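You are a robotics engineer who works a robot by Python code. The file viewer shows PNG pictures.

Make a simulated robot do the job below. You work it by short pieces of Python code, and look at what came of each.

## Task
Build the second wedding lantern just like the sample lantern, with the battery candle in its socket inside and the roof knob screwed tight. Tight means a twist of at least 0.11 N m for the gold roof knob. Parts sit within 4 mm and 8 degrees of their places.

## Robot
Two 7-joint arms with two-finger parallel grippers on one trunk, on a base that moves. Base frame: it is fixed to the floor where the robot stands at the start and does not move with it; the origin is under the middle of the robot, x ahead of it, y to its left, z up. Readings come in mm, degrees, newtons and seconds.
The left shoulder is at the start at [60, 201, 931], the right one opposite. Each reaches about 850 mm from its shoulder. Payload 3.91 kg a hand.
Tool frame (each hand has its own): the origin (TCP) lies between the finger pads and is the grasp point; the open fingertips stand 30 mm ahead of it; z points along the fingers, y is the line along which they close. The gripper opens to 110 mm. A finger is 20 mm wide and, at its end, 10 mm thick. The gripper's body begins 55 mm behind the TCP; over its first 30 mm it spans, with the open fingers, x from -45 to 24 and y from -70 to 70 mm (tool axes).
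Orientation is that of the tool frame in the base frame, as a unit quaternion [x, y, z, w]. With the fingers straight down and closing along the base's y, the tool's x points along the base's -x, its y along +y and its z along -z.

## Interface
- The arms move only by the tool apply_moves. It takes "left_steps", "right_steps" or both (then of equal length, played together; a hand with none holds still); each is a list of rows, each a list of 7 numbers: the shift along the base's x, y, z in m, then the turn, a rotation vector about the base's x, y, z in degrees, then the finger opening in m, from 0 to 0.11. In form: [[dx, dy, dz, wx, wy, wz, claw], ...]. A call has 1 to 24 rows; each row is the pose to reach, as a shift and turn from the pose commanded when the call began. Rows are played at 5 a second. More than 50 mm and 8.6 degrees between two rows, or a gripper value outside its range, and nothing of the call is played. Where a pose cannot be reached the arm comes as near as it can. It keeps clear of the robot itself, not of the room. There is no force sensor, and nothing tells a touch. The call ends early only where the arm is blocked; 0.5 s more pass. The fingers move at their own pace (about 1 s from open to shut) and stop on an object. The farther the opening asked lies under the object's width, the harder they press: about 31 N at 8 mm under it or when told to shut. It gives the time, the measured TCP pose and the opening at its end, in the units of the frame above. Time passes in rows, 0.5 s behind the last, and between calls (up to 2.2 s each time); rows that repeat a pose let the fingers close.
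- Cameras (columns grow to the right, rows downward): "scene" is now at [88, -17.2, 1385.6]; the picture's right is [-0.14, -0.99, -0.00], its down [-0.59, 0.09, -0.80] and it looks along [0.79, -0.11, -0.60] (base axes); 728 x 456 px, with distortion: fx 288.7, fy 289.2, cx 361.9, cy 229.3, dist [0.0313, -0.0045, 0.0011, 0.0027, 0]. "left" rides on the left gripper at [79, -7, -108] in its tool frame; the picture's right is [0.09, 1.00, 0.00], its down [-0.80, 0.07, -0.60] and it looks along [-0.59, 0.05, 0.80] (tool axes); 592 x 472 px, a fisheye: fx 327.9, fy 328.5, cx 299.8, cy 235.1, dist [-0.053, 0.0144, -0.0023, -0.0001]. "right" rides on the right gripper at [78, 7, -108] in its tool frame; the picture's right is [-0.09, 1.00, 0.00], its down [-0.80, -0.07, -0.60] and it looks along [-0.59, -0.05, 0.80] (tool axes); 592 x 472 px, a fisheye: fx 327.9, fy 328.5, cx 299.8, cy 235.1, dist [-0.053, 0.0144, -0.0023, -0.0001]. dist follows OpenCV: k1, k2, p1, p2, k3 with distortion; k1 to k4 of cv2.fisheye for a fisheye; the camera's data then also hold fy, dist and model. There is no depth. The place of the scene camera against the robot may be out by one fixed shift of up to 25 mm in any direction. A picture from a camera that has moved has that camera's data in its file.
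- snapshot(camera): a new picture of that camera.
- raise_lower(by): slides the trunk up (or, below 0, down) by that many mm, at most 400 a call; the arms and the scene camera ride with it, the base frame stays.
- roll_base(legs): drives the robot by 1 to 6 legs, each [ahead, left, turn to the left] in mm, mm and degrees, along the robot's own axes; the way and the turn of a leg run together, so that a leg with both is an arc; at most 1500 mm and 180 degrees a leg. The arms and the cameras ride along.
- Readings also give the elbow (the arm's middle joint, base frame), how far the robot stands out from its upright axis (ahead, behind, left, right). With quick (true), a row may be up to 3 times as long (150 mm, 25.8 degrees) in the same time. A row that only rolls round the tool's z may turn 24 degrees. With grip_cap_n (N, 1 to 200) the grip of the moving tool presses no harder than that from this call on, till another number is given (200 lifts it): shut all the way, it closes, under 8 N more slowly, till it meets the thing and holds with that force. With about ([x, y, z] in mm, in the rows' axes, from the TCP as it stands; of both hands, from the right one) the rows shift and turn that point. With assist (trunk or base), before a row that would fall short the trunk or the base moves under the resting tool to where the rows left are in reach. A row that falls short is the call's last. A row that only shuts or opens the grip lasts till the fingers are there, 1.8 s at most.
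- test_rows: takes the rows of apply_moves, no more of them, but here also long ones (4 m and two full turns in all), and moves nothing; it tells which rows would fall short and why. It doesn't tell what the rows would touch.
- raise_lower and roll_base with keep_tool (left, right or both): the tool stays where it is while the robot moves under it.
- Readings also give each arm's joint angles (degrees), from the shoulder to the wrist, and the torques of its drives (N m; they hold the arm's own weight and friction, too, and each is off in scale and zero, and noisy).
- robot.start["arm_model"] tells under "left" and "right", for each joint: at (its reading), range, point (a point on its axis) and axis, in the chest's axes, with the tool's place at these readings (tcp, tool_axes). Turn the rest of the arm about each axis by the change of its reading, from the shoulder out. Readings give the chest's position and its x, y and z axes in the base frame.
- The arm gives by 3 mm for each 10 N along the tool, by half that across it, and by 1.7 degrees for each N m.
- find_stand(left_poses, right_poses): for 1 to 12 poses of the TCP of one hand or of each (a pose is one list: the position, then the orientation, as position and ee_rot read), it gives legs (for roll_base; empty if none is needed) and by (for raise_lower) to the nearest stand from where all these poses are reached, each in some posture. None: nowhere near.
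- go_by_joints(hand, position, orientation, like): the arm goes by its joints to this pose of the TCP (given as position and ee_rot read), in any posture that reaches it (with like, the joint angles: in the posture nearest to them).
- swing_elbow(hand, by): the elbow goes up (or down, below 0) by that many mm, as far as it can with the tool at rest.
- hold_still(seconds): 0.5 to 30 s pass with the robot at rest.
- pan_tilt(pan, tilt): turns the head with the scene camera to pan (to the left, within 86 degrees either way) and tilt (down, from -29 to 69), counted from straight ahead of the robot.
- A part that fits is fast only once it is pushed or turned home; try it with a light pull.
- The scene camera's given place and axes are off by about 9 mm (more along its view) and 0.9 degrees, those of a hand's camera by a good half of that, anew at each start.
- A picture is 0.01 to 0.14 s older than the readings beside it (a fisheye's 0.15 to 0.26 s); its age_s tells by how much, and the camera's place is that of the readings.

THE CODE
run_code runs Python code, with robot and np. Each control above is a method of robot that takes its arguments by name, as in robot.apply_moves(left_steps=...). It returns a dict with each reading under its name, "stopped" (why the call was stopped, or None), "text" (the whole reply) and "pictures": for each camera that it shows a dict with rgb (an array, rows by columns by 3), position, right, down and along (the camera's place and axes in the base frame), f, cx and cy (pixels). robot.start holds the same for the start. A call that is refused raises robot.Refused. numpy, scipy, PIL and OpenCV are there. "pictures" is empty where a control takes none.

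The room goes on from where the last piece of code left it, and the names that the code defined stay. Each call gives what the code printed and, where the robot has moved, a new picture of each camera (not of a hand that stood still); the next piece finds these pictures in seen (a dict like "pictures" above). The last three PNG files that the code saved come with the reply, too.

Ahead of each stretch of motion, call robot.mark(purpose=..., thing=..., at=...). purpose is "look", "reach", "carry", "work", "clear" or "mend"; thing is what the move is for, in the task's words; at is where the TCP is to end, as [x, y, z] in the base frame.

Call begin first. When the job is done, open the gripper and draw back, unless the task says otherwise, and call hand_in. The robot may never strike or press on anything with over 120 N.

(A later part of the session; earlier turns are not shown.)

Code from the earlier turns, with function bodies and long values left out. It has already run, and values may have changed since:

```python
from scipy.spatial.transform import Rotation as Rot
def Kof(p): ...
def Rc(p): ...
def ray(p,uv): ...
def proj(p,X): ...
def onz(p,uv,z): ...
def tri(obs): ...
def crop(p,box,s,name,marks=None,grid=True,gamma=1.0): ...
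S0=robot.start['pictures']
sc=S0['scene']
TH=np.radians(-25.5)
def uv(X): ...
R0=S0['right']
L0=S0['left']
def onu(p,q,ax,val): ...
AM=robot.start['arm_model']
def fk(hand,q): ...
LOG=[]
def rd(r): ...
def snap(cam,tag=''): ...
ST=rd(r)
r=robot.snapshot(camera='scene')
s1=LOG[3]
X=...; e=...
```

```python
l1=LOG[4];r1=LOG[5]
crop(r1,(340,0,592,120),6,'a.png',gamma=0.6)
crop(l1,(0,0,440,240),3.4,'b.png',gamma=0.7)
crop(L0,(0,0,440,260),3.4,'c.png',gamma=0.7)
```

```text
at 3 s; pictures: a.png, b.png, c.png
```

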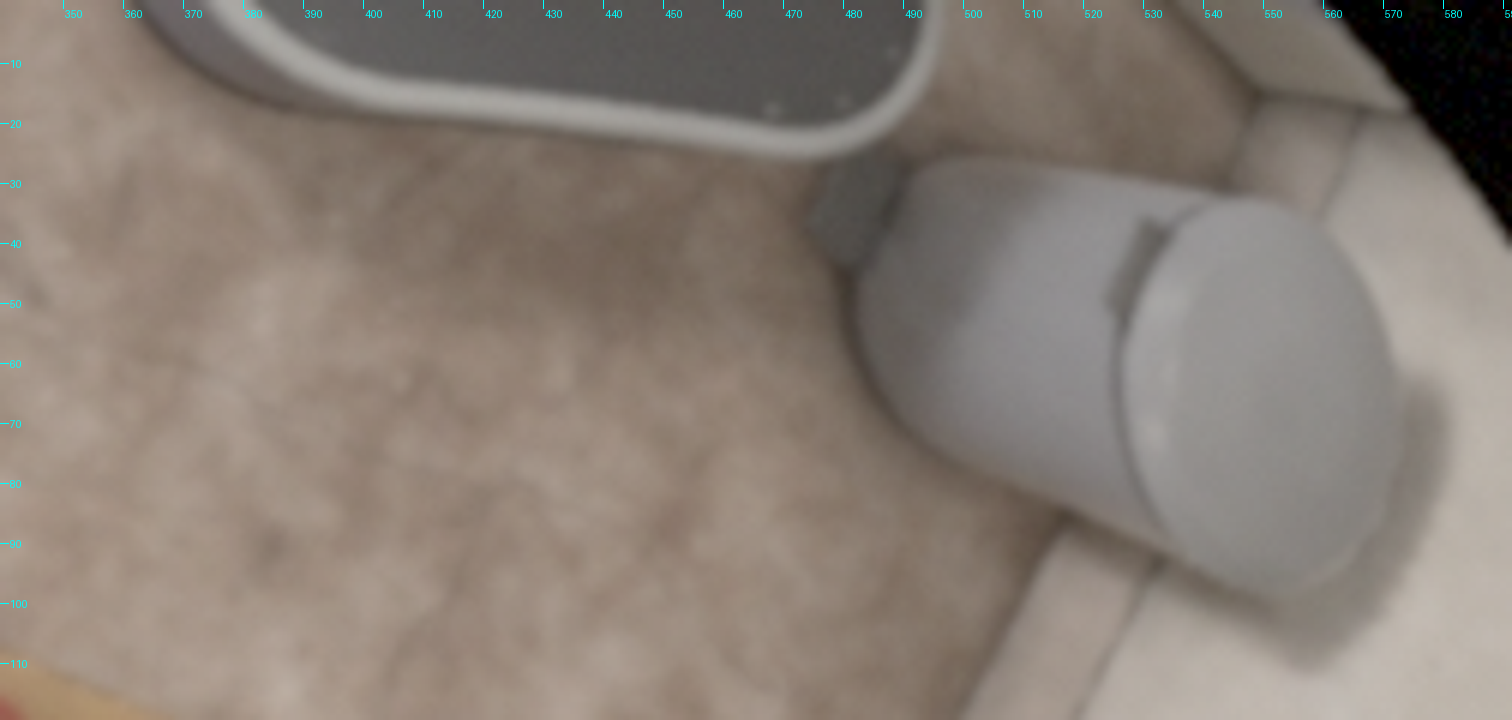

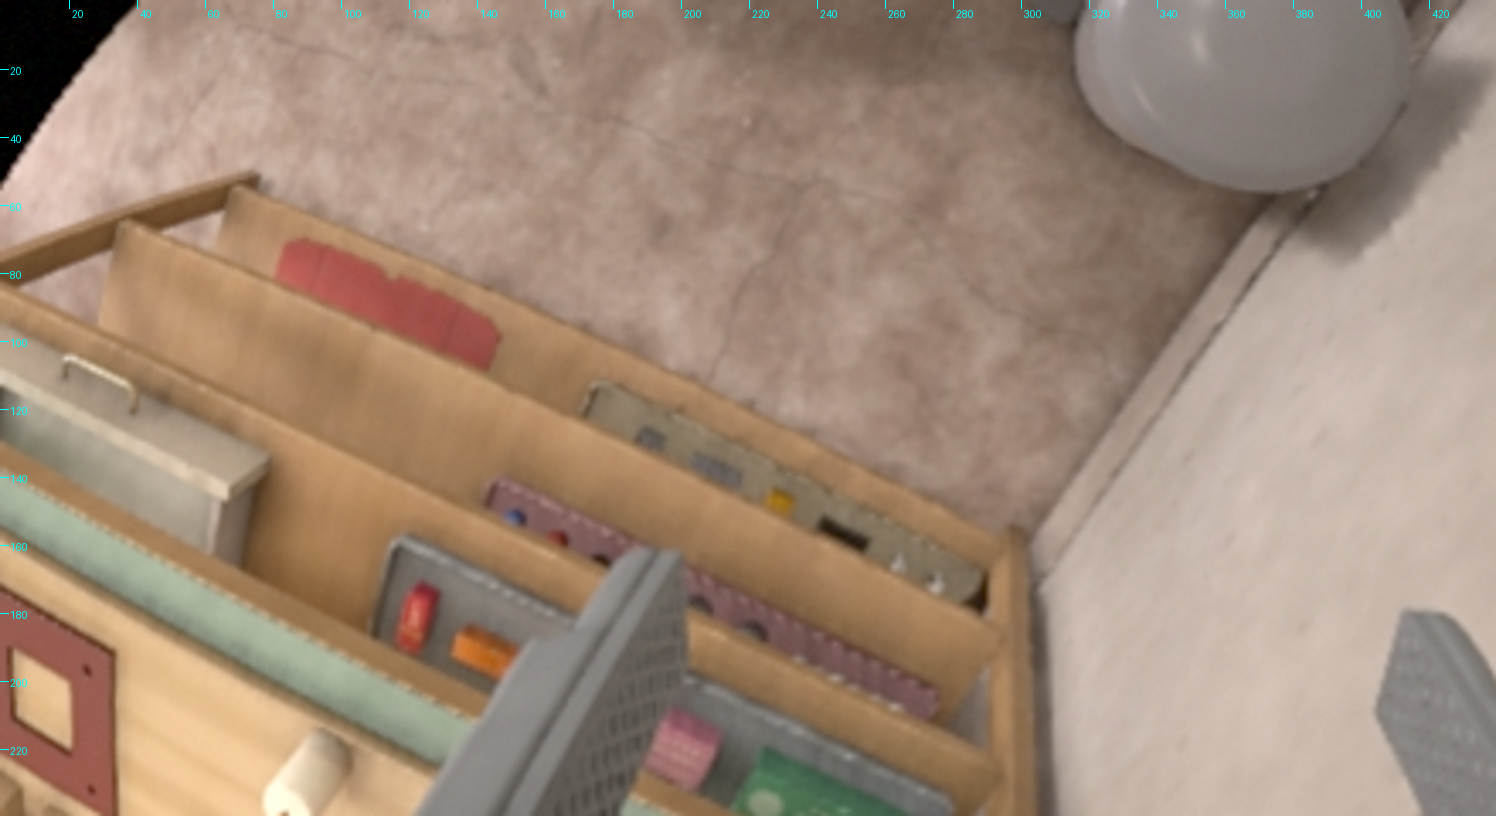

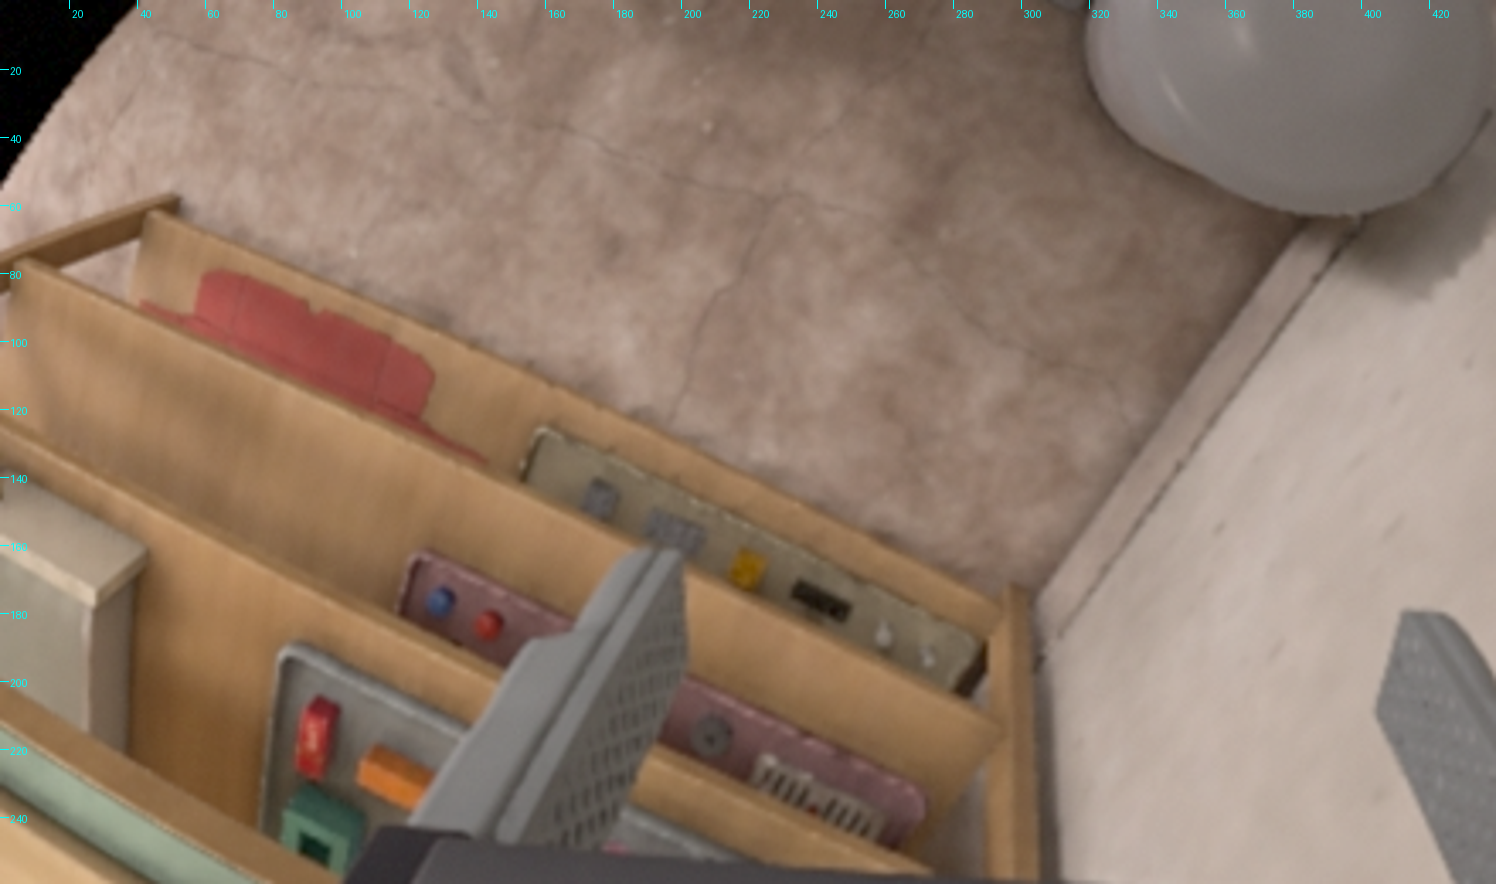

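```python
print('leg feet',uv(onz(l1,(75,51),0)),uv(onz(l1,(296,154),0)),uv(onz(L0,(52,57),0)),uv(onz(L0,(296,171),0)),uv(onz(r1,(237,68),0)))
X,e=tri([(l1,(69,54.5)),(L0,(43.5,61))]);print('low shelf corner',uv(X),e)
X,e=tri([(r1,(468.3,17.8)),(R0,(494.2,19.6))]);print('base dot',X,e)
zb=X[2]
for q in [(374,0),(385,10),(398,17.5),(430,20.5),(455,23.5),(472,25.5),(485,22),(493,13),(496.5,0)]:
    print(q,onz(r1,q,zb))
for q in [(474.5,36),(481,44),(480,25),(482.5,55),(490,72),(500,79),(498,26)]:
    print('bin',q,uv(onz(r1,q,25)))
for q in [(316,15),(325,35),(373,56)]:
    print('binL',uv(onz(l1,q,25)),uv(onz(l1,q,350)))
```

```text
leg feet [ 678.2 -464.     0. ] [690.4 635.4   0. ] [ 674.6 -459.5    0. ] [686.8 635.8   0. ] [ 658.1 -476.3    0. ]
low shelf corner [ 676.4 -446.    67. ] [array([-0. , -0.5]), array([0. , 0.5])]
base dot [193.5 129.1 222.1] [array([0., 0.]), array([-0. , -0.1])]
(374, 0) [ 163.6 -211.3  222.1]
(385, 10) [ 198.2 -177.2  222.1]
(398, 17.5) [ 222.8 -134.6  222.1]
(430, 20.5) [223.9 -21.1 222.1]
(455, 23.5) [223.3  74.4 222.1]
(472, 25.5) [220.5 143.9 222.1]
(485, 22) [197.4 200.2 222.1]
(493, 13) [154.7 236.9 222.1]
(496.5, 0) [ 98.4 255.  222.1]
bin (474.5, 36) [118.8 350.9  25. ]
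bin (481, 44) [132.9 394.6  25. ]
bin (480, 25) [ 57.1 352.9  25. ]
bin (482.5, 55) [173.4 423.8  25. ]
bin (490, 72) [220.4 494.6  25. ]
bin (500, 79) [218.6 558.3  25. ]
bin (498, 26) [  4.5 433.8  25. ]
binL [171.7 412.2  25. ] [193.8 407.1 350. ]
binL [221.3 478.7  25. ] [230.  455.6 350. ]
binL [192.4 664.9  25. ] [208.9 591.3 350. ]
at 3 s; pictures: none, as the robot has not moved
```

```python
def xy(U):
    U=np.array(U,float); c,s=np.cos(TH),np.sin(TH)
    Y=U.copy(); Y[...,0]=c*U[...,0]-s*U[...,1]; Y[...,1]=s*U[...,0]+c*U[...,1]; return Y
def R2(a): a=np.radians(a);return np.array([[np.cos(a),-np.sin(a)],[np.sin(a),np.cos(a)]])
def Vm(a):
    t=np.radians(a)
    return np.eye(2) if abs(t)<1e-6 else np.array([[np.sin(t),-(1-np.cos(t))],[1-np.cos(t),np.sin(t)]])/t
def leg(p0,p1):
    a=p1[2]-p0[2];d=R2(-p0[2])@(np.array(p1[:2])-p0[:2]);return [*np.linalg.solve(Vm(a),d),a]
def sd(pose,P):
    q=R2(-pose[2])@(np.array(P)-pose[:2]);q=np.abs(q-[-29.5,0])-[257.5-120,130]
    return np.linalg.norm(np.maximum(q,0))+min(max(q),0)-120
def chk(poses):
    out=[]
    for p0,p1 in zip(poses[:-1],poses[1:]):
        l=leg(p0,p1)
        for t in np.linspace(0,1,11):
            p=np.r_[np.array(p0[:2])+R2(p0[2])@Vm(l[2]*t)@np.array(l[:2])*t,p0[2]+l[2]*t]
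            out.append([*p,sd(p,(98,530))-128,min(sd(p,(125,352)),sd(p,(57,352))),min(sd(p,(668,v)) for v in range(-400,600,10)),*(p[:2]+R2(p[2])@[475,253])])
    print(np.array(out))
chk([(1.5,-0.4,25.6),(362,145,-32)])
chk([(1.5,-0.4,25.6),(300,30,-20),(362,145,-32)])
print('cabinet',uv(onz(r1,(31,140),0)),uv(onz(r1,(0,150),0)),uv(onz(r1,(37,55),600)))
```

```text
[[  1.5  -0.4  25.6 122.6  69.  392.9 320.6 433. ]
 [ 28.7  29.7  19.8  93.6  46.  373.6 389.6 428.9]
 [ 58.8  56.9  14.1  74.5  22.9 352.9 457.9 417.8]
 [ 91.4  80.9   8.3  65.4  13.4 330.9 524.8 400. ]
 [126.3 101.5   2.6  51.3   0.3 308.  589.5 375.5]
 [163.1 118.6  -3.2  29.1 -22.9 269.8 651.5 344.7]
 [201.4 131.8  -9.   -0.8 -54.3 219.7 710.  307.8]
 [240.8 141.2 -14.7 -26.9 -75.5 169.7 764.5 265.2]
 [281.  146.5 -20.5 -32.3 -68.3 120.3 814.5 217.3]
 [321.6 147.8 -26.2 -15.6 -20.4  72.1 859.5 164.7]
 [362.  145.  -32.   19.   23.7  25.5 898.9 107.8]]
[[  1.5  -0.4  25.6 122.6  69.  392.9 320.6 433. ]
 [ 29.1  13.3  21.  108.9  60.5 371.4 381.6 419.9]
 [ 57.7  24.7  16.5 103.   52.  349.8 441.4 402. ]
 [ 87.1  33.8  11.9 105.3  53.5 328.3 499.6 379.5]
 [117.2  40.6   7.4 109.9  57.9 307.1 555.9 352.3]
 [147.7  44.9   2.8 109.   57.8 286.1 609.8 320.8]
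 [178.4  46.8  -1.8 102.5  51.3 257.6 661.  285.1]
 [209.2  46.2  -6.3  90.6  38.2 217.1 709.2 245.4]
 [239.9  43.2 -10.9  79.6  31.6 177.5 754.1 202. ]
 [270.2  37.8 -15.4  77.7  25.6 139.1 795.4 155.2]
 [300.   30.  -20.   85.   35.8 102.1 832.9 105.3]
 [300.   30.  -20.   85.   35.8 102.1 832.9 105.3]
 [305.1  42.1 -21.2  73.8  26.9  95.2 839.4 106.2]
 [310.5  54.  -22.4  63.4  19.7  88.2 846.  106.9]
 [316.1  65.8 -23.6  53.8  14.7  80.9 852.6 107.5]
 [321.9  77.5 -24.8  45.2  12.   73.5 859.2 108. ]
 [328.   89.1 -26.   37.7  11.8  66.  865.8 108.3]
 [334.3 100.6 -27.2  31.4  14.1  58.2 872.4 108.5]
 [340.9 111.9 -28.4  26.3  17.1  50.3 879.1 108.5]
 [347.7 123.1 -29.6  22.5  19.7  42.2 885.7 108.4]
 [354.7 134.1 -30.8  20.   21.9  33.9 892.3 108.2]
 [362.  145.  -32.   19.   23.7  25.5 898.9 107.8]]
cabinet [ 1240.2 -1562.5     0. ] [ 1365.4 -1884.3     0. ] [ 609.6 -971.2  600. ]
at 3 s; pictures: none, as the robot has not moved
```

```python
P=[(1.5,-0.4,25.6),(325,10,-26),(358,120,-32)]
chk(P)
legs=[[round(float(x),1) for x in leg(a,b)] for a,b in zip(P[:-1],P[1:])];print(legs)
robot.mark(purpose='reach',thing='lantern parts on the bench',at=[float(x) for x in xy([895,83,1117])])
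r=robot.roll_base(legs=legs);print(r['text']);ST=rd(r)
print(uv(ST['robot x, y, heading']))
```

```text
[[  1.5  -0.4  25.6 122.6  69.  392.9 320.6 433. ]
 [ 31.8  13.8  20.4 108.8  61.3 369.6 388.6 416.7]
 [ 63.3  25.2  15.3 104.7  53.2 346.3 454.8 394.4]
 [ 95.7  33.7  10.1 110.2  58.2 323.2 518.8 366.2]
 [128.7  39.3   5.  113.6  61.9 300.5 580.  332.4]
 [162.1  41.8  -0.2 109.9  59.8 277.5 637.9 293.2]
 [195.5  41.4  -5.4  99.3  46.3 232.8 692.1 248.9]
 [228.8  38.  -10.5  85.9  38.8 189.3 742.  200. ]
 [261.7  31.6 -15.7  82.3  30.6 147.2 787.4 146.8]
 [293.8  22.2 -20.8  90.   40.2 107.  827.8  89.7]
 [325.   10.  -26.  108.1  65.8  68.9 862.8  29.2]
 [325.   10.  -26.  108.1  65.8  68.9 862.8  29.2]
 [327.8  21.1 -26.6  98.8  58.9  65.4 865.8  34.7]
 [330.7  32.3 -27.2  89.8  53.   61.9 868.8  40.2]
 [333.7  43.4 -27.8  81.2  47.9  58.2 871.9  45.6]
 [336.8  54.4 -28.4  73.   43.8  54.4 875.   51. ]
 [340.1  65.4 -29.   65.3  40.9  50.5 878.2  56.4]
 [343.4  76.4 -29.6  58.   39.   46.5 881.4  61.8]
 [346.9  87.4 -30.2  51.2  37.9  42.4 884.7  67.1]
 [350.5  98.3 -30.8  45.   36.6  38.3 888.   72.4]
 [354.2 109.2 -31.4  39.3  35.1  33.9 891.4  77.6]
 [358.  120.  -32.   34.3  33.5  29.6 894.9  82.8]]
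[[334.7, 11.9, -51.6], [-24.5, 112.3, -6.0]]
time_s: 6.5
left_position: [850.4, -300.7, 1118.1]
left_ee_rot: [0.474, 0.88, 0.001, -0.001]
left_finger_gap: 110.1
left_joint angles: [-7.0, 20.1, -4.4, 86.8, -19.2, 75.1, 8.2]
left_joint torques: [-3.16, -10.15, 2.25, -5.3, 0.06, 0.01, -0.01]
left_elbow: [722.0, -27.0, 1403.0]
right_position: [177.0, -584.4, 1196.5]
right_ee_rot: [0.474, 0.88, 0.001, -0.001]
right_finger_gap: 110.0
right_joint angles: [27.1, 0.9, 0.1, 82.9, -17.8, 86.9, -27.6]
right_joint torques: [-2.21, -6.91, 1.52, -5.29, -0.04, 0.09, -0.05]
right_elbow: [145.4, -274.8, 1416.7]
trunk travel left (down, up): [-545.0, 45.0]
robot x, y, heading: [377.1, -41.6, -56.6]
stands out: [520.0, 287.0, 360.0, 534.0]
chest position: [375.6, -43.8, 1101.4]
chest axes: [[0.5496, -0.8354, -0.0013], [0.8354, 0.5496, 0.0001], [0.0007, -0.0011, 1.0]]
head pan, tilt: [-8.1, 36.8]
[358.3 124.8 -56.6]
at 7 s; pictures: scene, right, left
```

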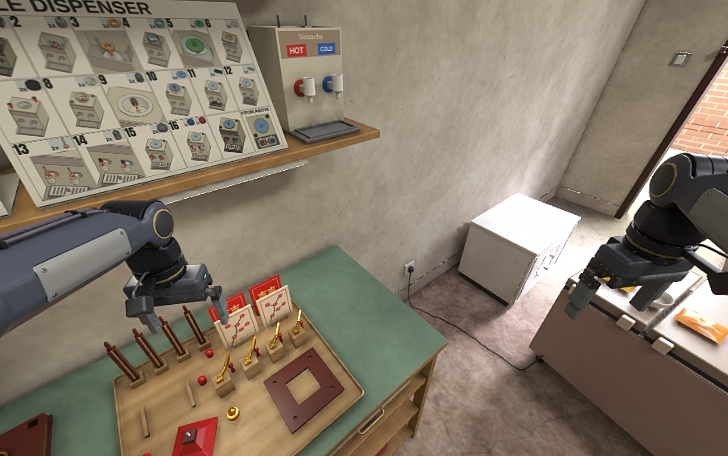

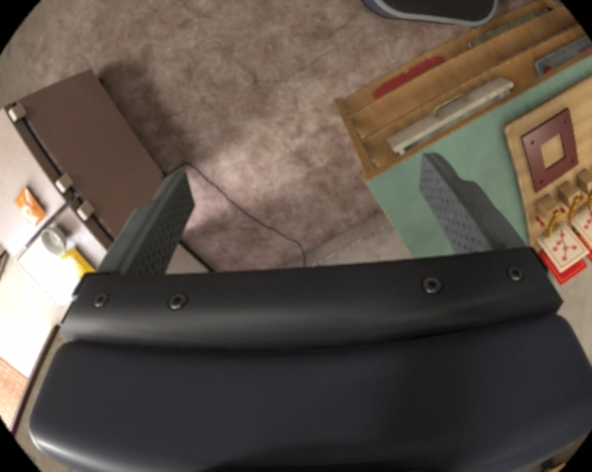

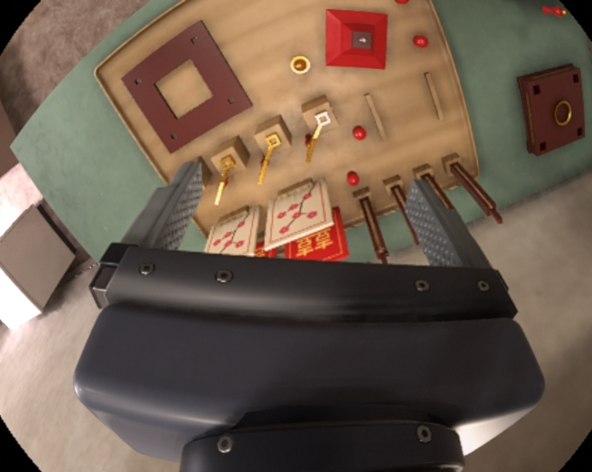

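```python
for c in ('scene','left','right'): snap(c,'stand')
robot.mark(purpose='look',thing='sample lantern and second lantern base',at=ST['left_position'])
r=robot.pan_tilt(pan=62,tilt=55);ST=rd(r);print(r['text'])
s2=snap('scene','stand-pan')
l2=LOG[7]
crop(l2,(190,0,410,270),5,'a.png')
crop(l2,(400,0,592,240),6,'b.png',gamma=0.7)
```

```text
time_s: 8.4
left_position: [850.1, -301.2, 1118.1]
left_ee_rot: [0.475, 0.88, 0.001, 0.0]
left_finger_gap: 110.1
left_joint angles: [-7.0, 20.1, -4.4, 86.8, -19.2, 75.1, 8.2]
left_joint torques: [-3.99, -10.54, 2.34, -5.15, 0.01, 0.03, 0.02]
left_elbow: [722.0, -27.0, 1403.0]
right_position: [176.7, -584.9, 1196.2]
right_ee_rot: [0.474, 0.88, 0.001, -0.001]
right_finger_gap: 110.0
right_joint angles: [27.1, 0.9, 0.1, 82.9, -17.8, 87.0, -27.6]
right_joint torques: [-2.25, -7.35, 1.58, -5.37, 0.03, 0.1, -0.1]
right_elbow: [145.4, -274.8, 1416.7]
trunk travel left (down, up): [-545.0, 45.0]
robot x, y, heading: [377.0, -41.7, -56.6]
stands out: [521.0, 287.0, 360.0, 534.0]
chest position: [375.3, -44.2, 1101.4]
chest axes: [[0.5496, -0.8354, -0.0014], [0.8354, 0.5496, 0.0003], [0.0005, -0.0014, 1.0]]
head pan, tilt: [61.9, 55.0]
at 8 s; pictures: scene, a.png, b.png
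```

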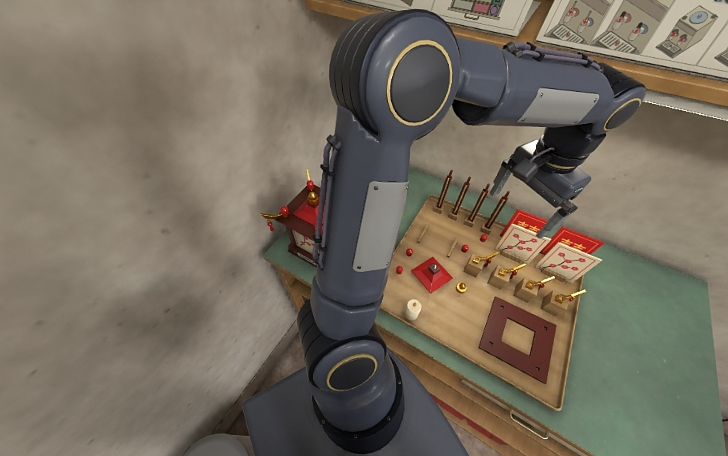

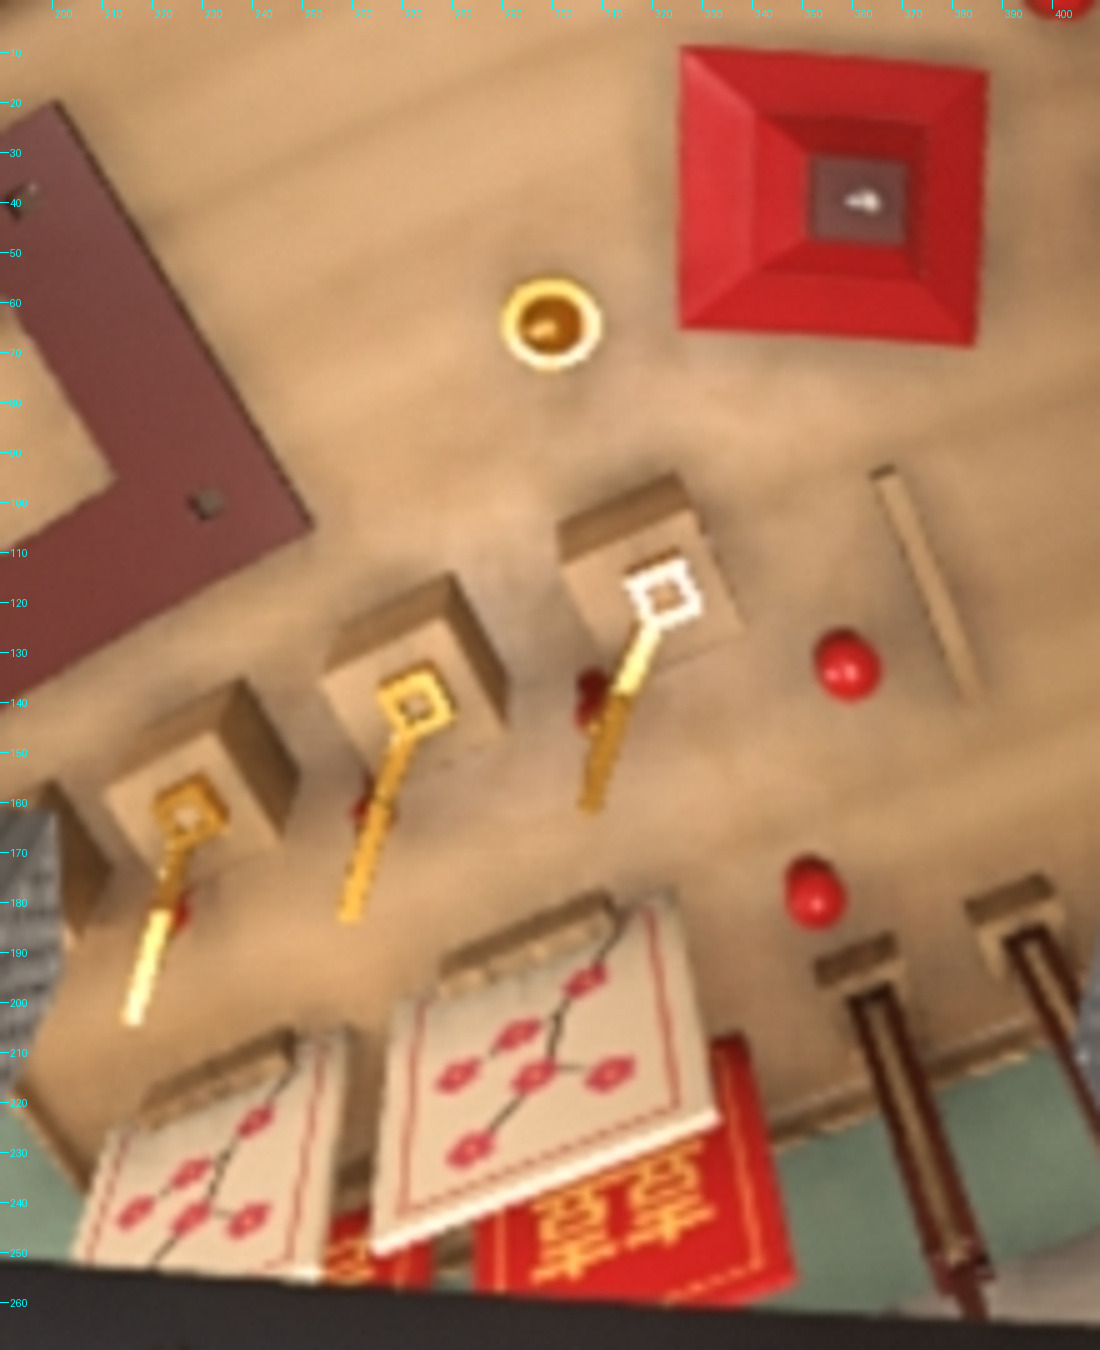

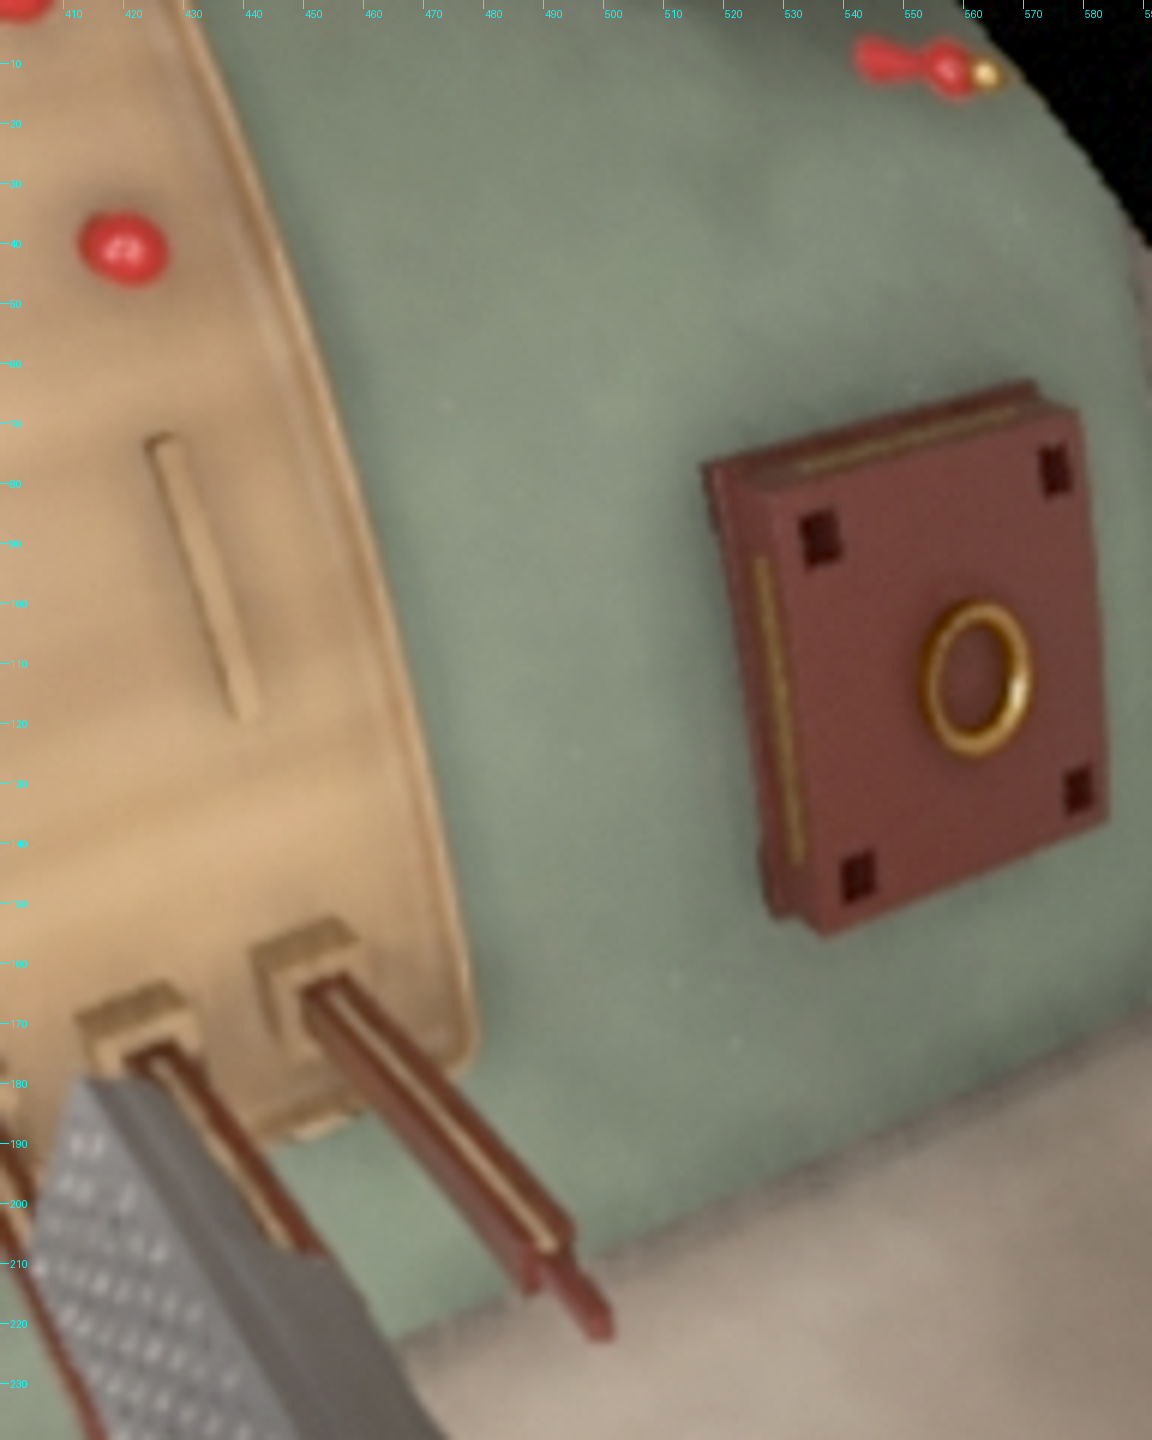

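```python
from scipy.spatial.transform import Slerp
from scipy.interpolate import PchipInterpolator
RZ=Rot.from_rotvec([0,0,TH])
RD=Rot.from_matrix(np.diag([-1.,1,-1]))
def ori(yaw,tilt=0,roll=0):
    # table-frame tool orientation: yaw = where the camera looks, tilt = fingers lean that way
    return Rot.from_euler('z',yaw,degrees=True)*Rot.from_euler('x',roll,degrees=True)*Rot.from_euler('y',-tilt,degrees=True)*RD
def ypr(R):
    a=(R*RD.inv()).as_euler('ZXY',degrees=True);return np.array([a[0],-a[2],a[1]])
def meas(h='left',st=None):
    st=st or ST
    return uv(st[h+'_position']),RZ.inv()*Rot.from_quat(st[h+'_ee_rot'])
CMD={h:[*meas(h),110.] for h in('left','right')}
def plan(wps,h='left',v=45.,w=7.8,ease=True):
    # wps: (pos,R,gap) ; smooth path through them
    P=[CMD[h][0]]+[np.array(x[0],float) for x in wps];Rs=[CMD[h][1]]+[x[1] for x in wps];G=[CMD[h][2]]+[x[2] for x in wps]
    L=[max(np.linalg.norm(P[i+1]-P[i])/v,np.degrees((Rs[i+1]*Rs[i].inv()).magnitude())/w,1e-3) for i in range(len(wps))]
    s=np.r_[0,np.cumsum(L)]
    fp=PchipInterpolator(s,np.array(P),axis=0);fr=Slerp(s,Rot.concatenate(Rs))
    n=max(1,int(np.ceil(s[-1])))
    while True:
        wt=np.ones(n)
        if ease and n>=4: wt[0]=.6;wt[-1]=.4;wt[-2]=.8
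        t=np.minimum(np.cumsum(wt)/wt.sum()*s[-1],s[-1]);t0=np.r_[0,t]
        pp=fp(t0);rr=fr(t0)
        if np.linalg.norm(np.diff(pp,axis=0),axis=1).max()<=min(49.5,v*1.1) and np.degrees((rr[1:]*rr[:-1].inv()).magnitude()).max()<=min(8.5,w*1.1): break
        n+=1
    return [(pp[i+1],rr[i+1],float(np.interp(t[i],s,G))) for i in range(n)]
def torows(poses,h='left'):
    p0,R0_,_=CMD[h]
    return [[*map(float,xy(p-p0)/1000),*map(float,np.degrees((RZ*R*R0_.inv()*RZ.inv()).as_rotvec())),float(np.clip(g,0,110))/1000] for p,R,g in poses]
def show(h='left'):
    p,R=meas(h);np.set_printoptions(precision=2)
    print(f"t={ST['time_s']} tcp",p,'ypr',ypr(R),'gap',ST[h+'_finger_gap'],'| meas-cmd',p-CMD[h][0],np.degrees((R*CMD[h][1].inv()).as_rotvec()))
    print('   q',ST[h+'_joint angles'],'tq',ST[h+'_joint torques'],'elbow',uv(ST[h+'_elbow']),'chest z',ST['chest position'][2],'stopped',ST['stopped'])
def play(poses,h='left',quiet=False,**kw):
    global ST,LAST
    for i in range(0,len(poses),24):
        ch=poses[i:i+24]
        r=robot.apply_moves(**{h+'_steps':torows(ch,h)},**kw);ST={**ST,**rd(r)};LAST=r
        CMD[h]=[np.array(ch[-1][0],float),ch[-1][1],ch[-1][2]]
        if r['stopped']:
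            print('STOPPED',r['text']);show(h);raise RuntimeError('stopped')
    if not quiet: show(h)
    return r
def test(poses,h='left'):
    k=max(1,int(np.ceil(len(poses)/24)));ps=poses[::-1][::k][::-1]
    r=robot.test_rows(**{h+'_steps':torows(ps,h)});print(len(poses),'rows:',r['text']);return r
def mark(purpose,thing,at): robot.mark(purpose=purpose,thing=thing,at=[round(float(x),1) for x in xy(at)])
for n,o in dict(candle=[(s2,(414.5,303.5)),(l1,(84,237)),(s1,(363.3,291))],ring=[(l2,(562.3,112.5)),(s1,(318.6,222.8)),(sc,(315.2,190.6))],
  post1=[(l2,(499.5,222)),(L0,(71.5,435.5)),(s2,(451,170.5))],knobS=[(s1,(276,220)),(sc,(266.5,174.7)),(s2,(312,192))],
  capBR=[(s1,(298.6,222.2)),(sc,(292.3,179.5))],tipBR=[(s1,(314.5,220)),(sc,(309,179))],capFL=[(s1,(254.6,234)),(sc,(242.8,189.5)),(s2,(284,208))],tipFL=[(s1,(236.5,241.5)),(sc,(222.5,196.8)),(s2,(260,213.5))],tipBL=[(s1,(268,212)),(sc,(259.3,171)),(s2,(307.5,169.5))],
  stud=[(l2,(364,39.5)),(s1,(374.5,264)),(s2,(434.5,265))]).items():
    X,e=tri(o);print(n,uv(X),e)
ps=plan([((720,200,960),ori(15),70)]);test(ps)
```

```text
candle [702.1 207.8 828.3] [array([-0.4,  1.4]), array([ 1.2, -1.5]), array([ 0.6, -2. ])]
ring [1104.9  557.3  746.5] [array([1.9, 0.1]), array([ 0.3, -0.2]), array([0.4, 0.9])]
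post1 [1100.5  275.8  930.7] [array([  1.8, -10. ]), array([ 0.9, -0.9]), array([ 4.7, -3.3])]
knobS [769.1 541.6 988.9] [array([0.2, 0.2]), array([-0.2, -0.2]), array([-0.1, -0.2])]
capBR [829.6 493.1 950. ] [array([ 0.3, -0. ]), array([-0.3,  0. ])]
tipBR [880.5 457.9 932.6] [array([-0.3,  0. ]), array([ 0.3, -0. ])]
capFL [707.2 588.8 963. ] [array([0.7, 0.4]), array([-0.2, -0.2]), array([-0.7, -0.4])]
tipFL [669.4 636.1 950.3] [array([0.5, 0.1]), array([-0.6, -0.1]), array([ 0. , -0.1])]
tipBL [859.8 635.8 945.8] [array([0.9, 0.2]), array([ 0., -0.]), array([-1.1, -0.4])]
stud [868.9 209.3 778.9] [array([ 3.9, -4.1]), array([1.7, 1.7]), array([ 0.9, -2.3])]
7 rows: every row is in reach
at 8 s; pictures: scene
```

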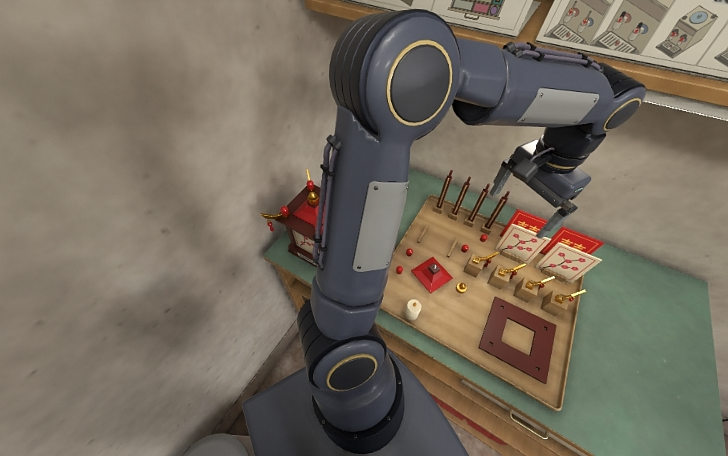

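```python
mark('reach','battery candle',(705,207,810))
play(plan([((775,175,1000),ori(5),85)]))
l3=snap('left','toCandle1');s3=snap('scene','toCandle1')
crop(l3,(0,0,592,300),2.6,'a.png',gamma=0.85)
```

```text
t=11.2 tcp [ 773.19  175.9  1000.9 ] ypr [ 4.99 -0.04  0.23] gap 85.4 | meas-cmd [-1.81  0.9   0.9 ] [ 0.22  0.06 -0.01]
   q [-7.7, 7.5, -12.6, 126.6, -25.6, 47.3, 49.0] tq [-1.57, -6.09, 1.86, -3.44, -0.04, -0.05, 0.01] elbow [ 606.9   335.01 1418.3 ] chest z 1101.4 stopped None
at 11 s; pictures: scene, left, a.png
```

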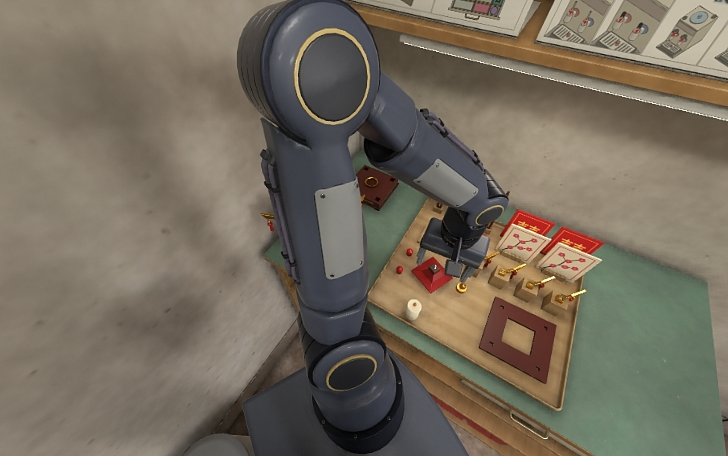

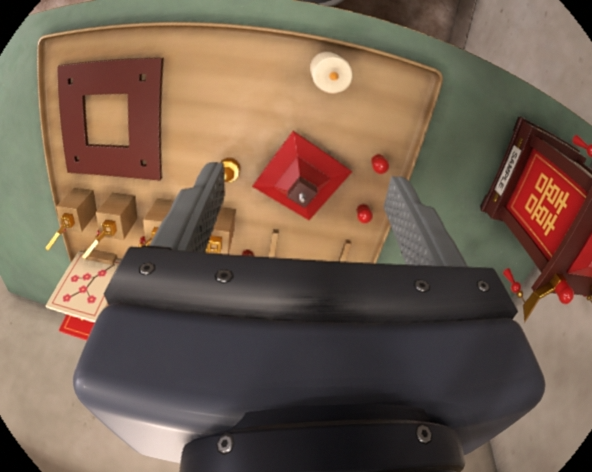

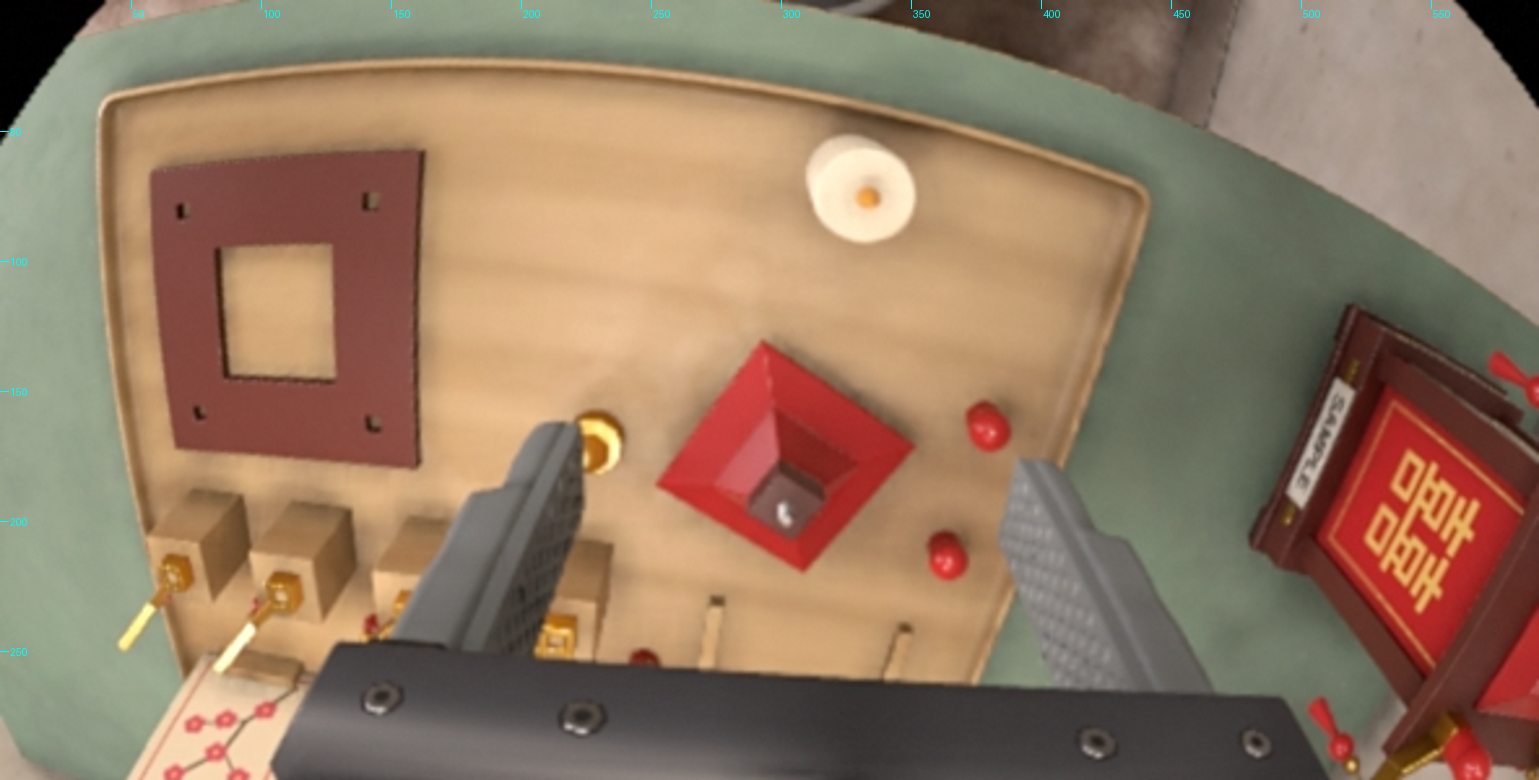

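```python
crop(l2,(85,10,265,165),7,'a.png',gamma=0.85)
crop(l3,(30,25,180,190),7,'b.png',gamma=0.85)
crop(l3,(210,45,450,260),5,'c.png',gamma=0.9)
```

```text
at 11 s; pictures: a.png, b.png, c.png
```

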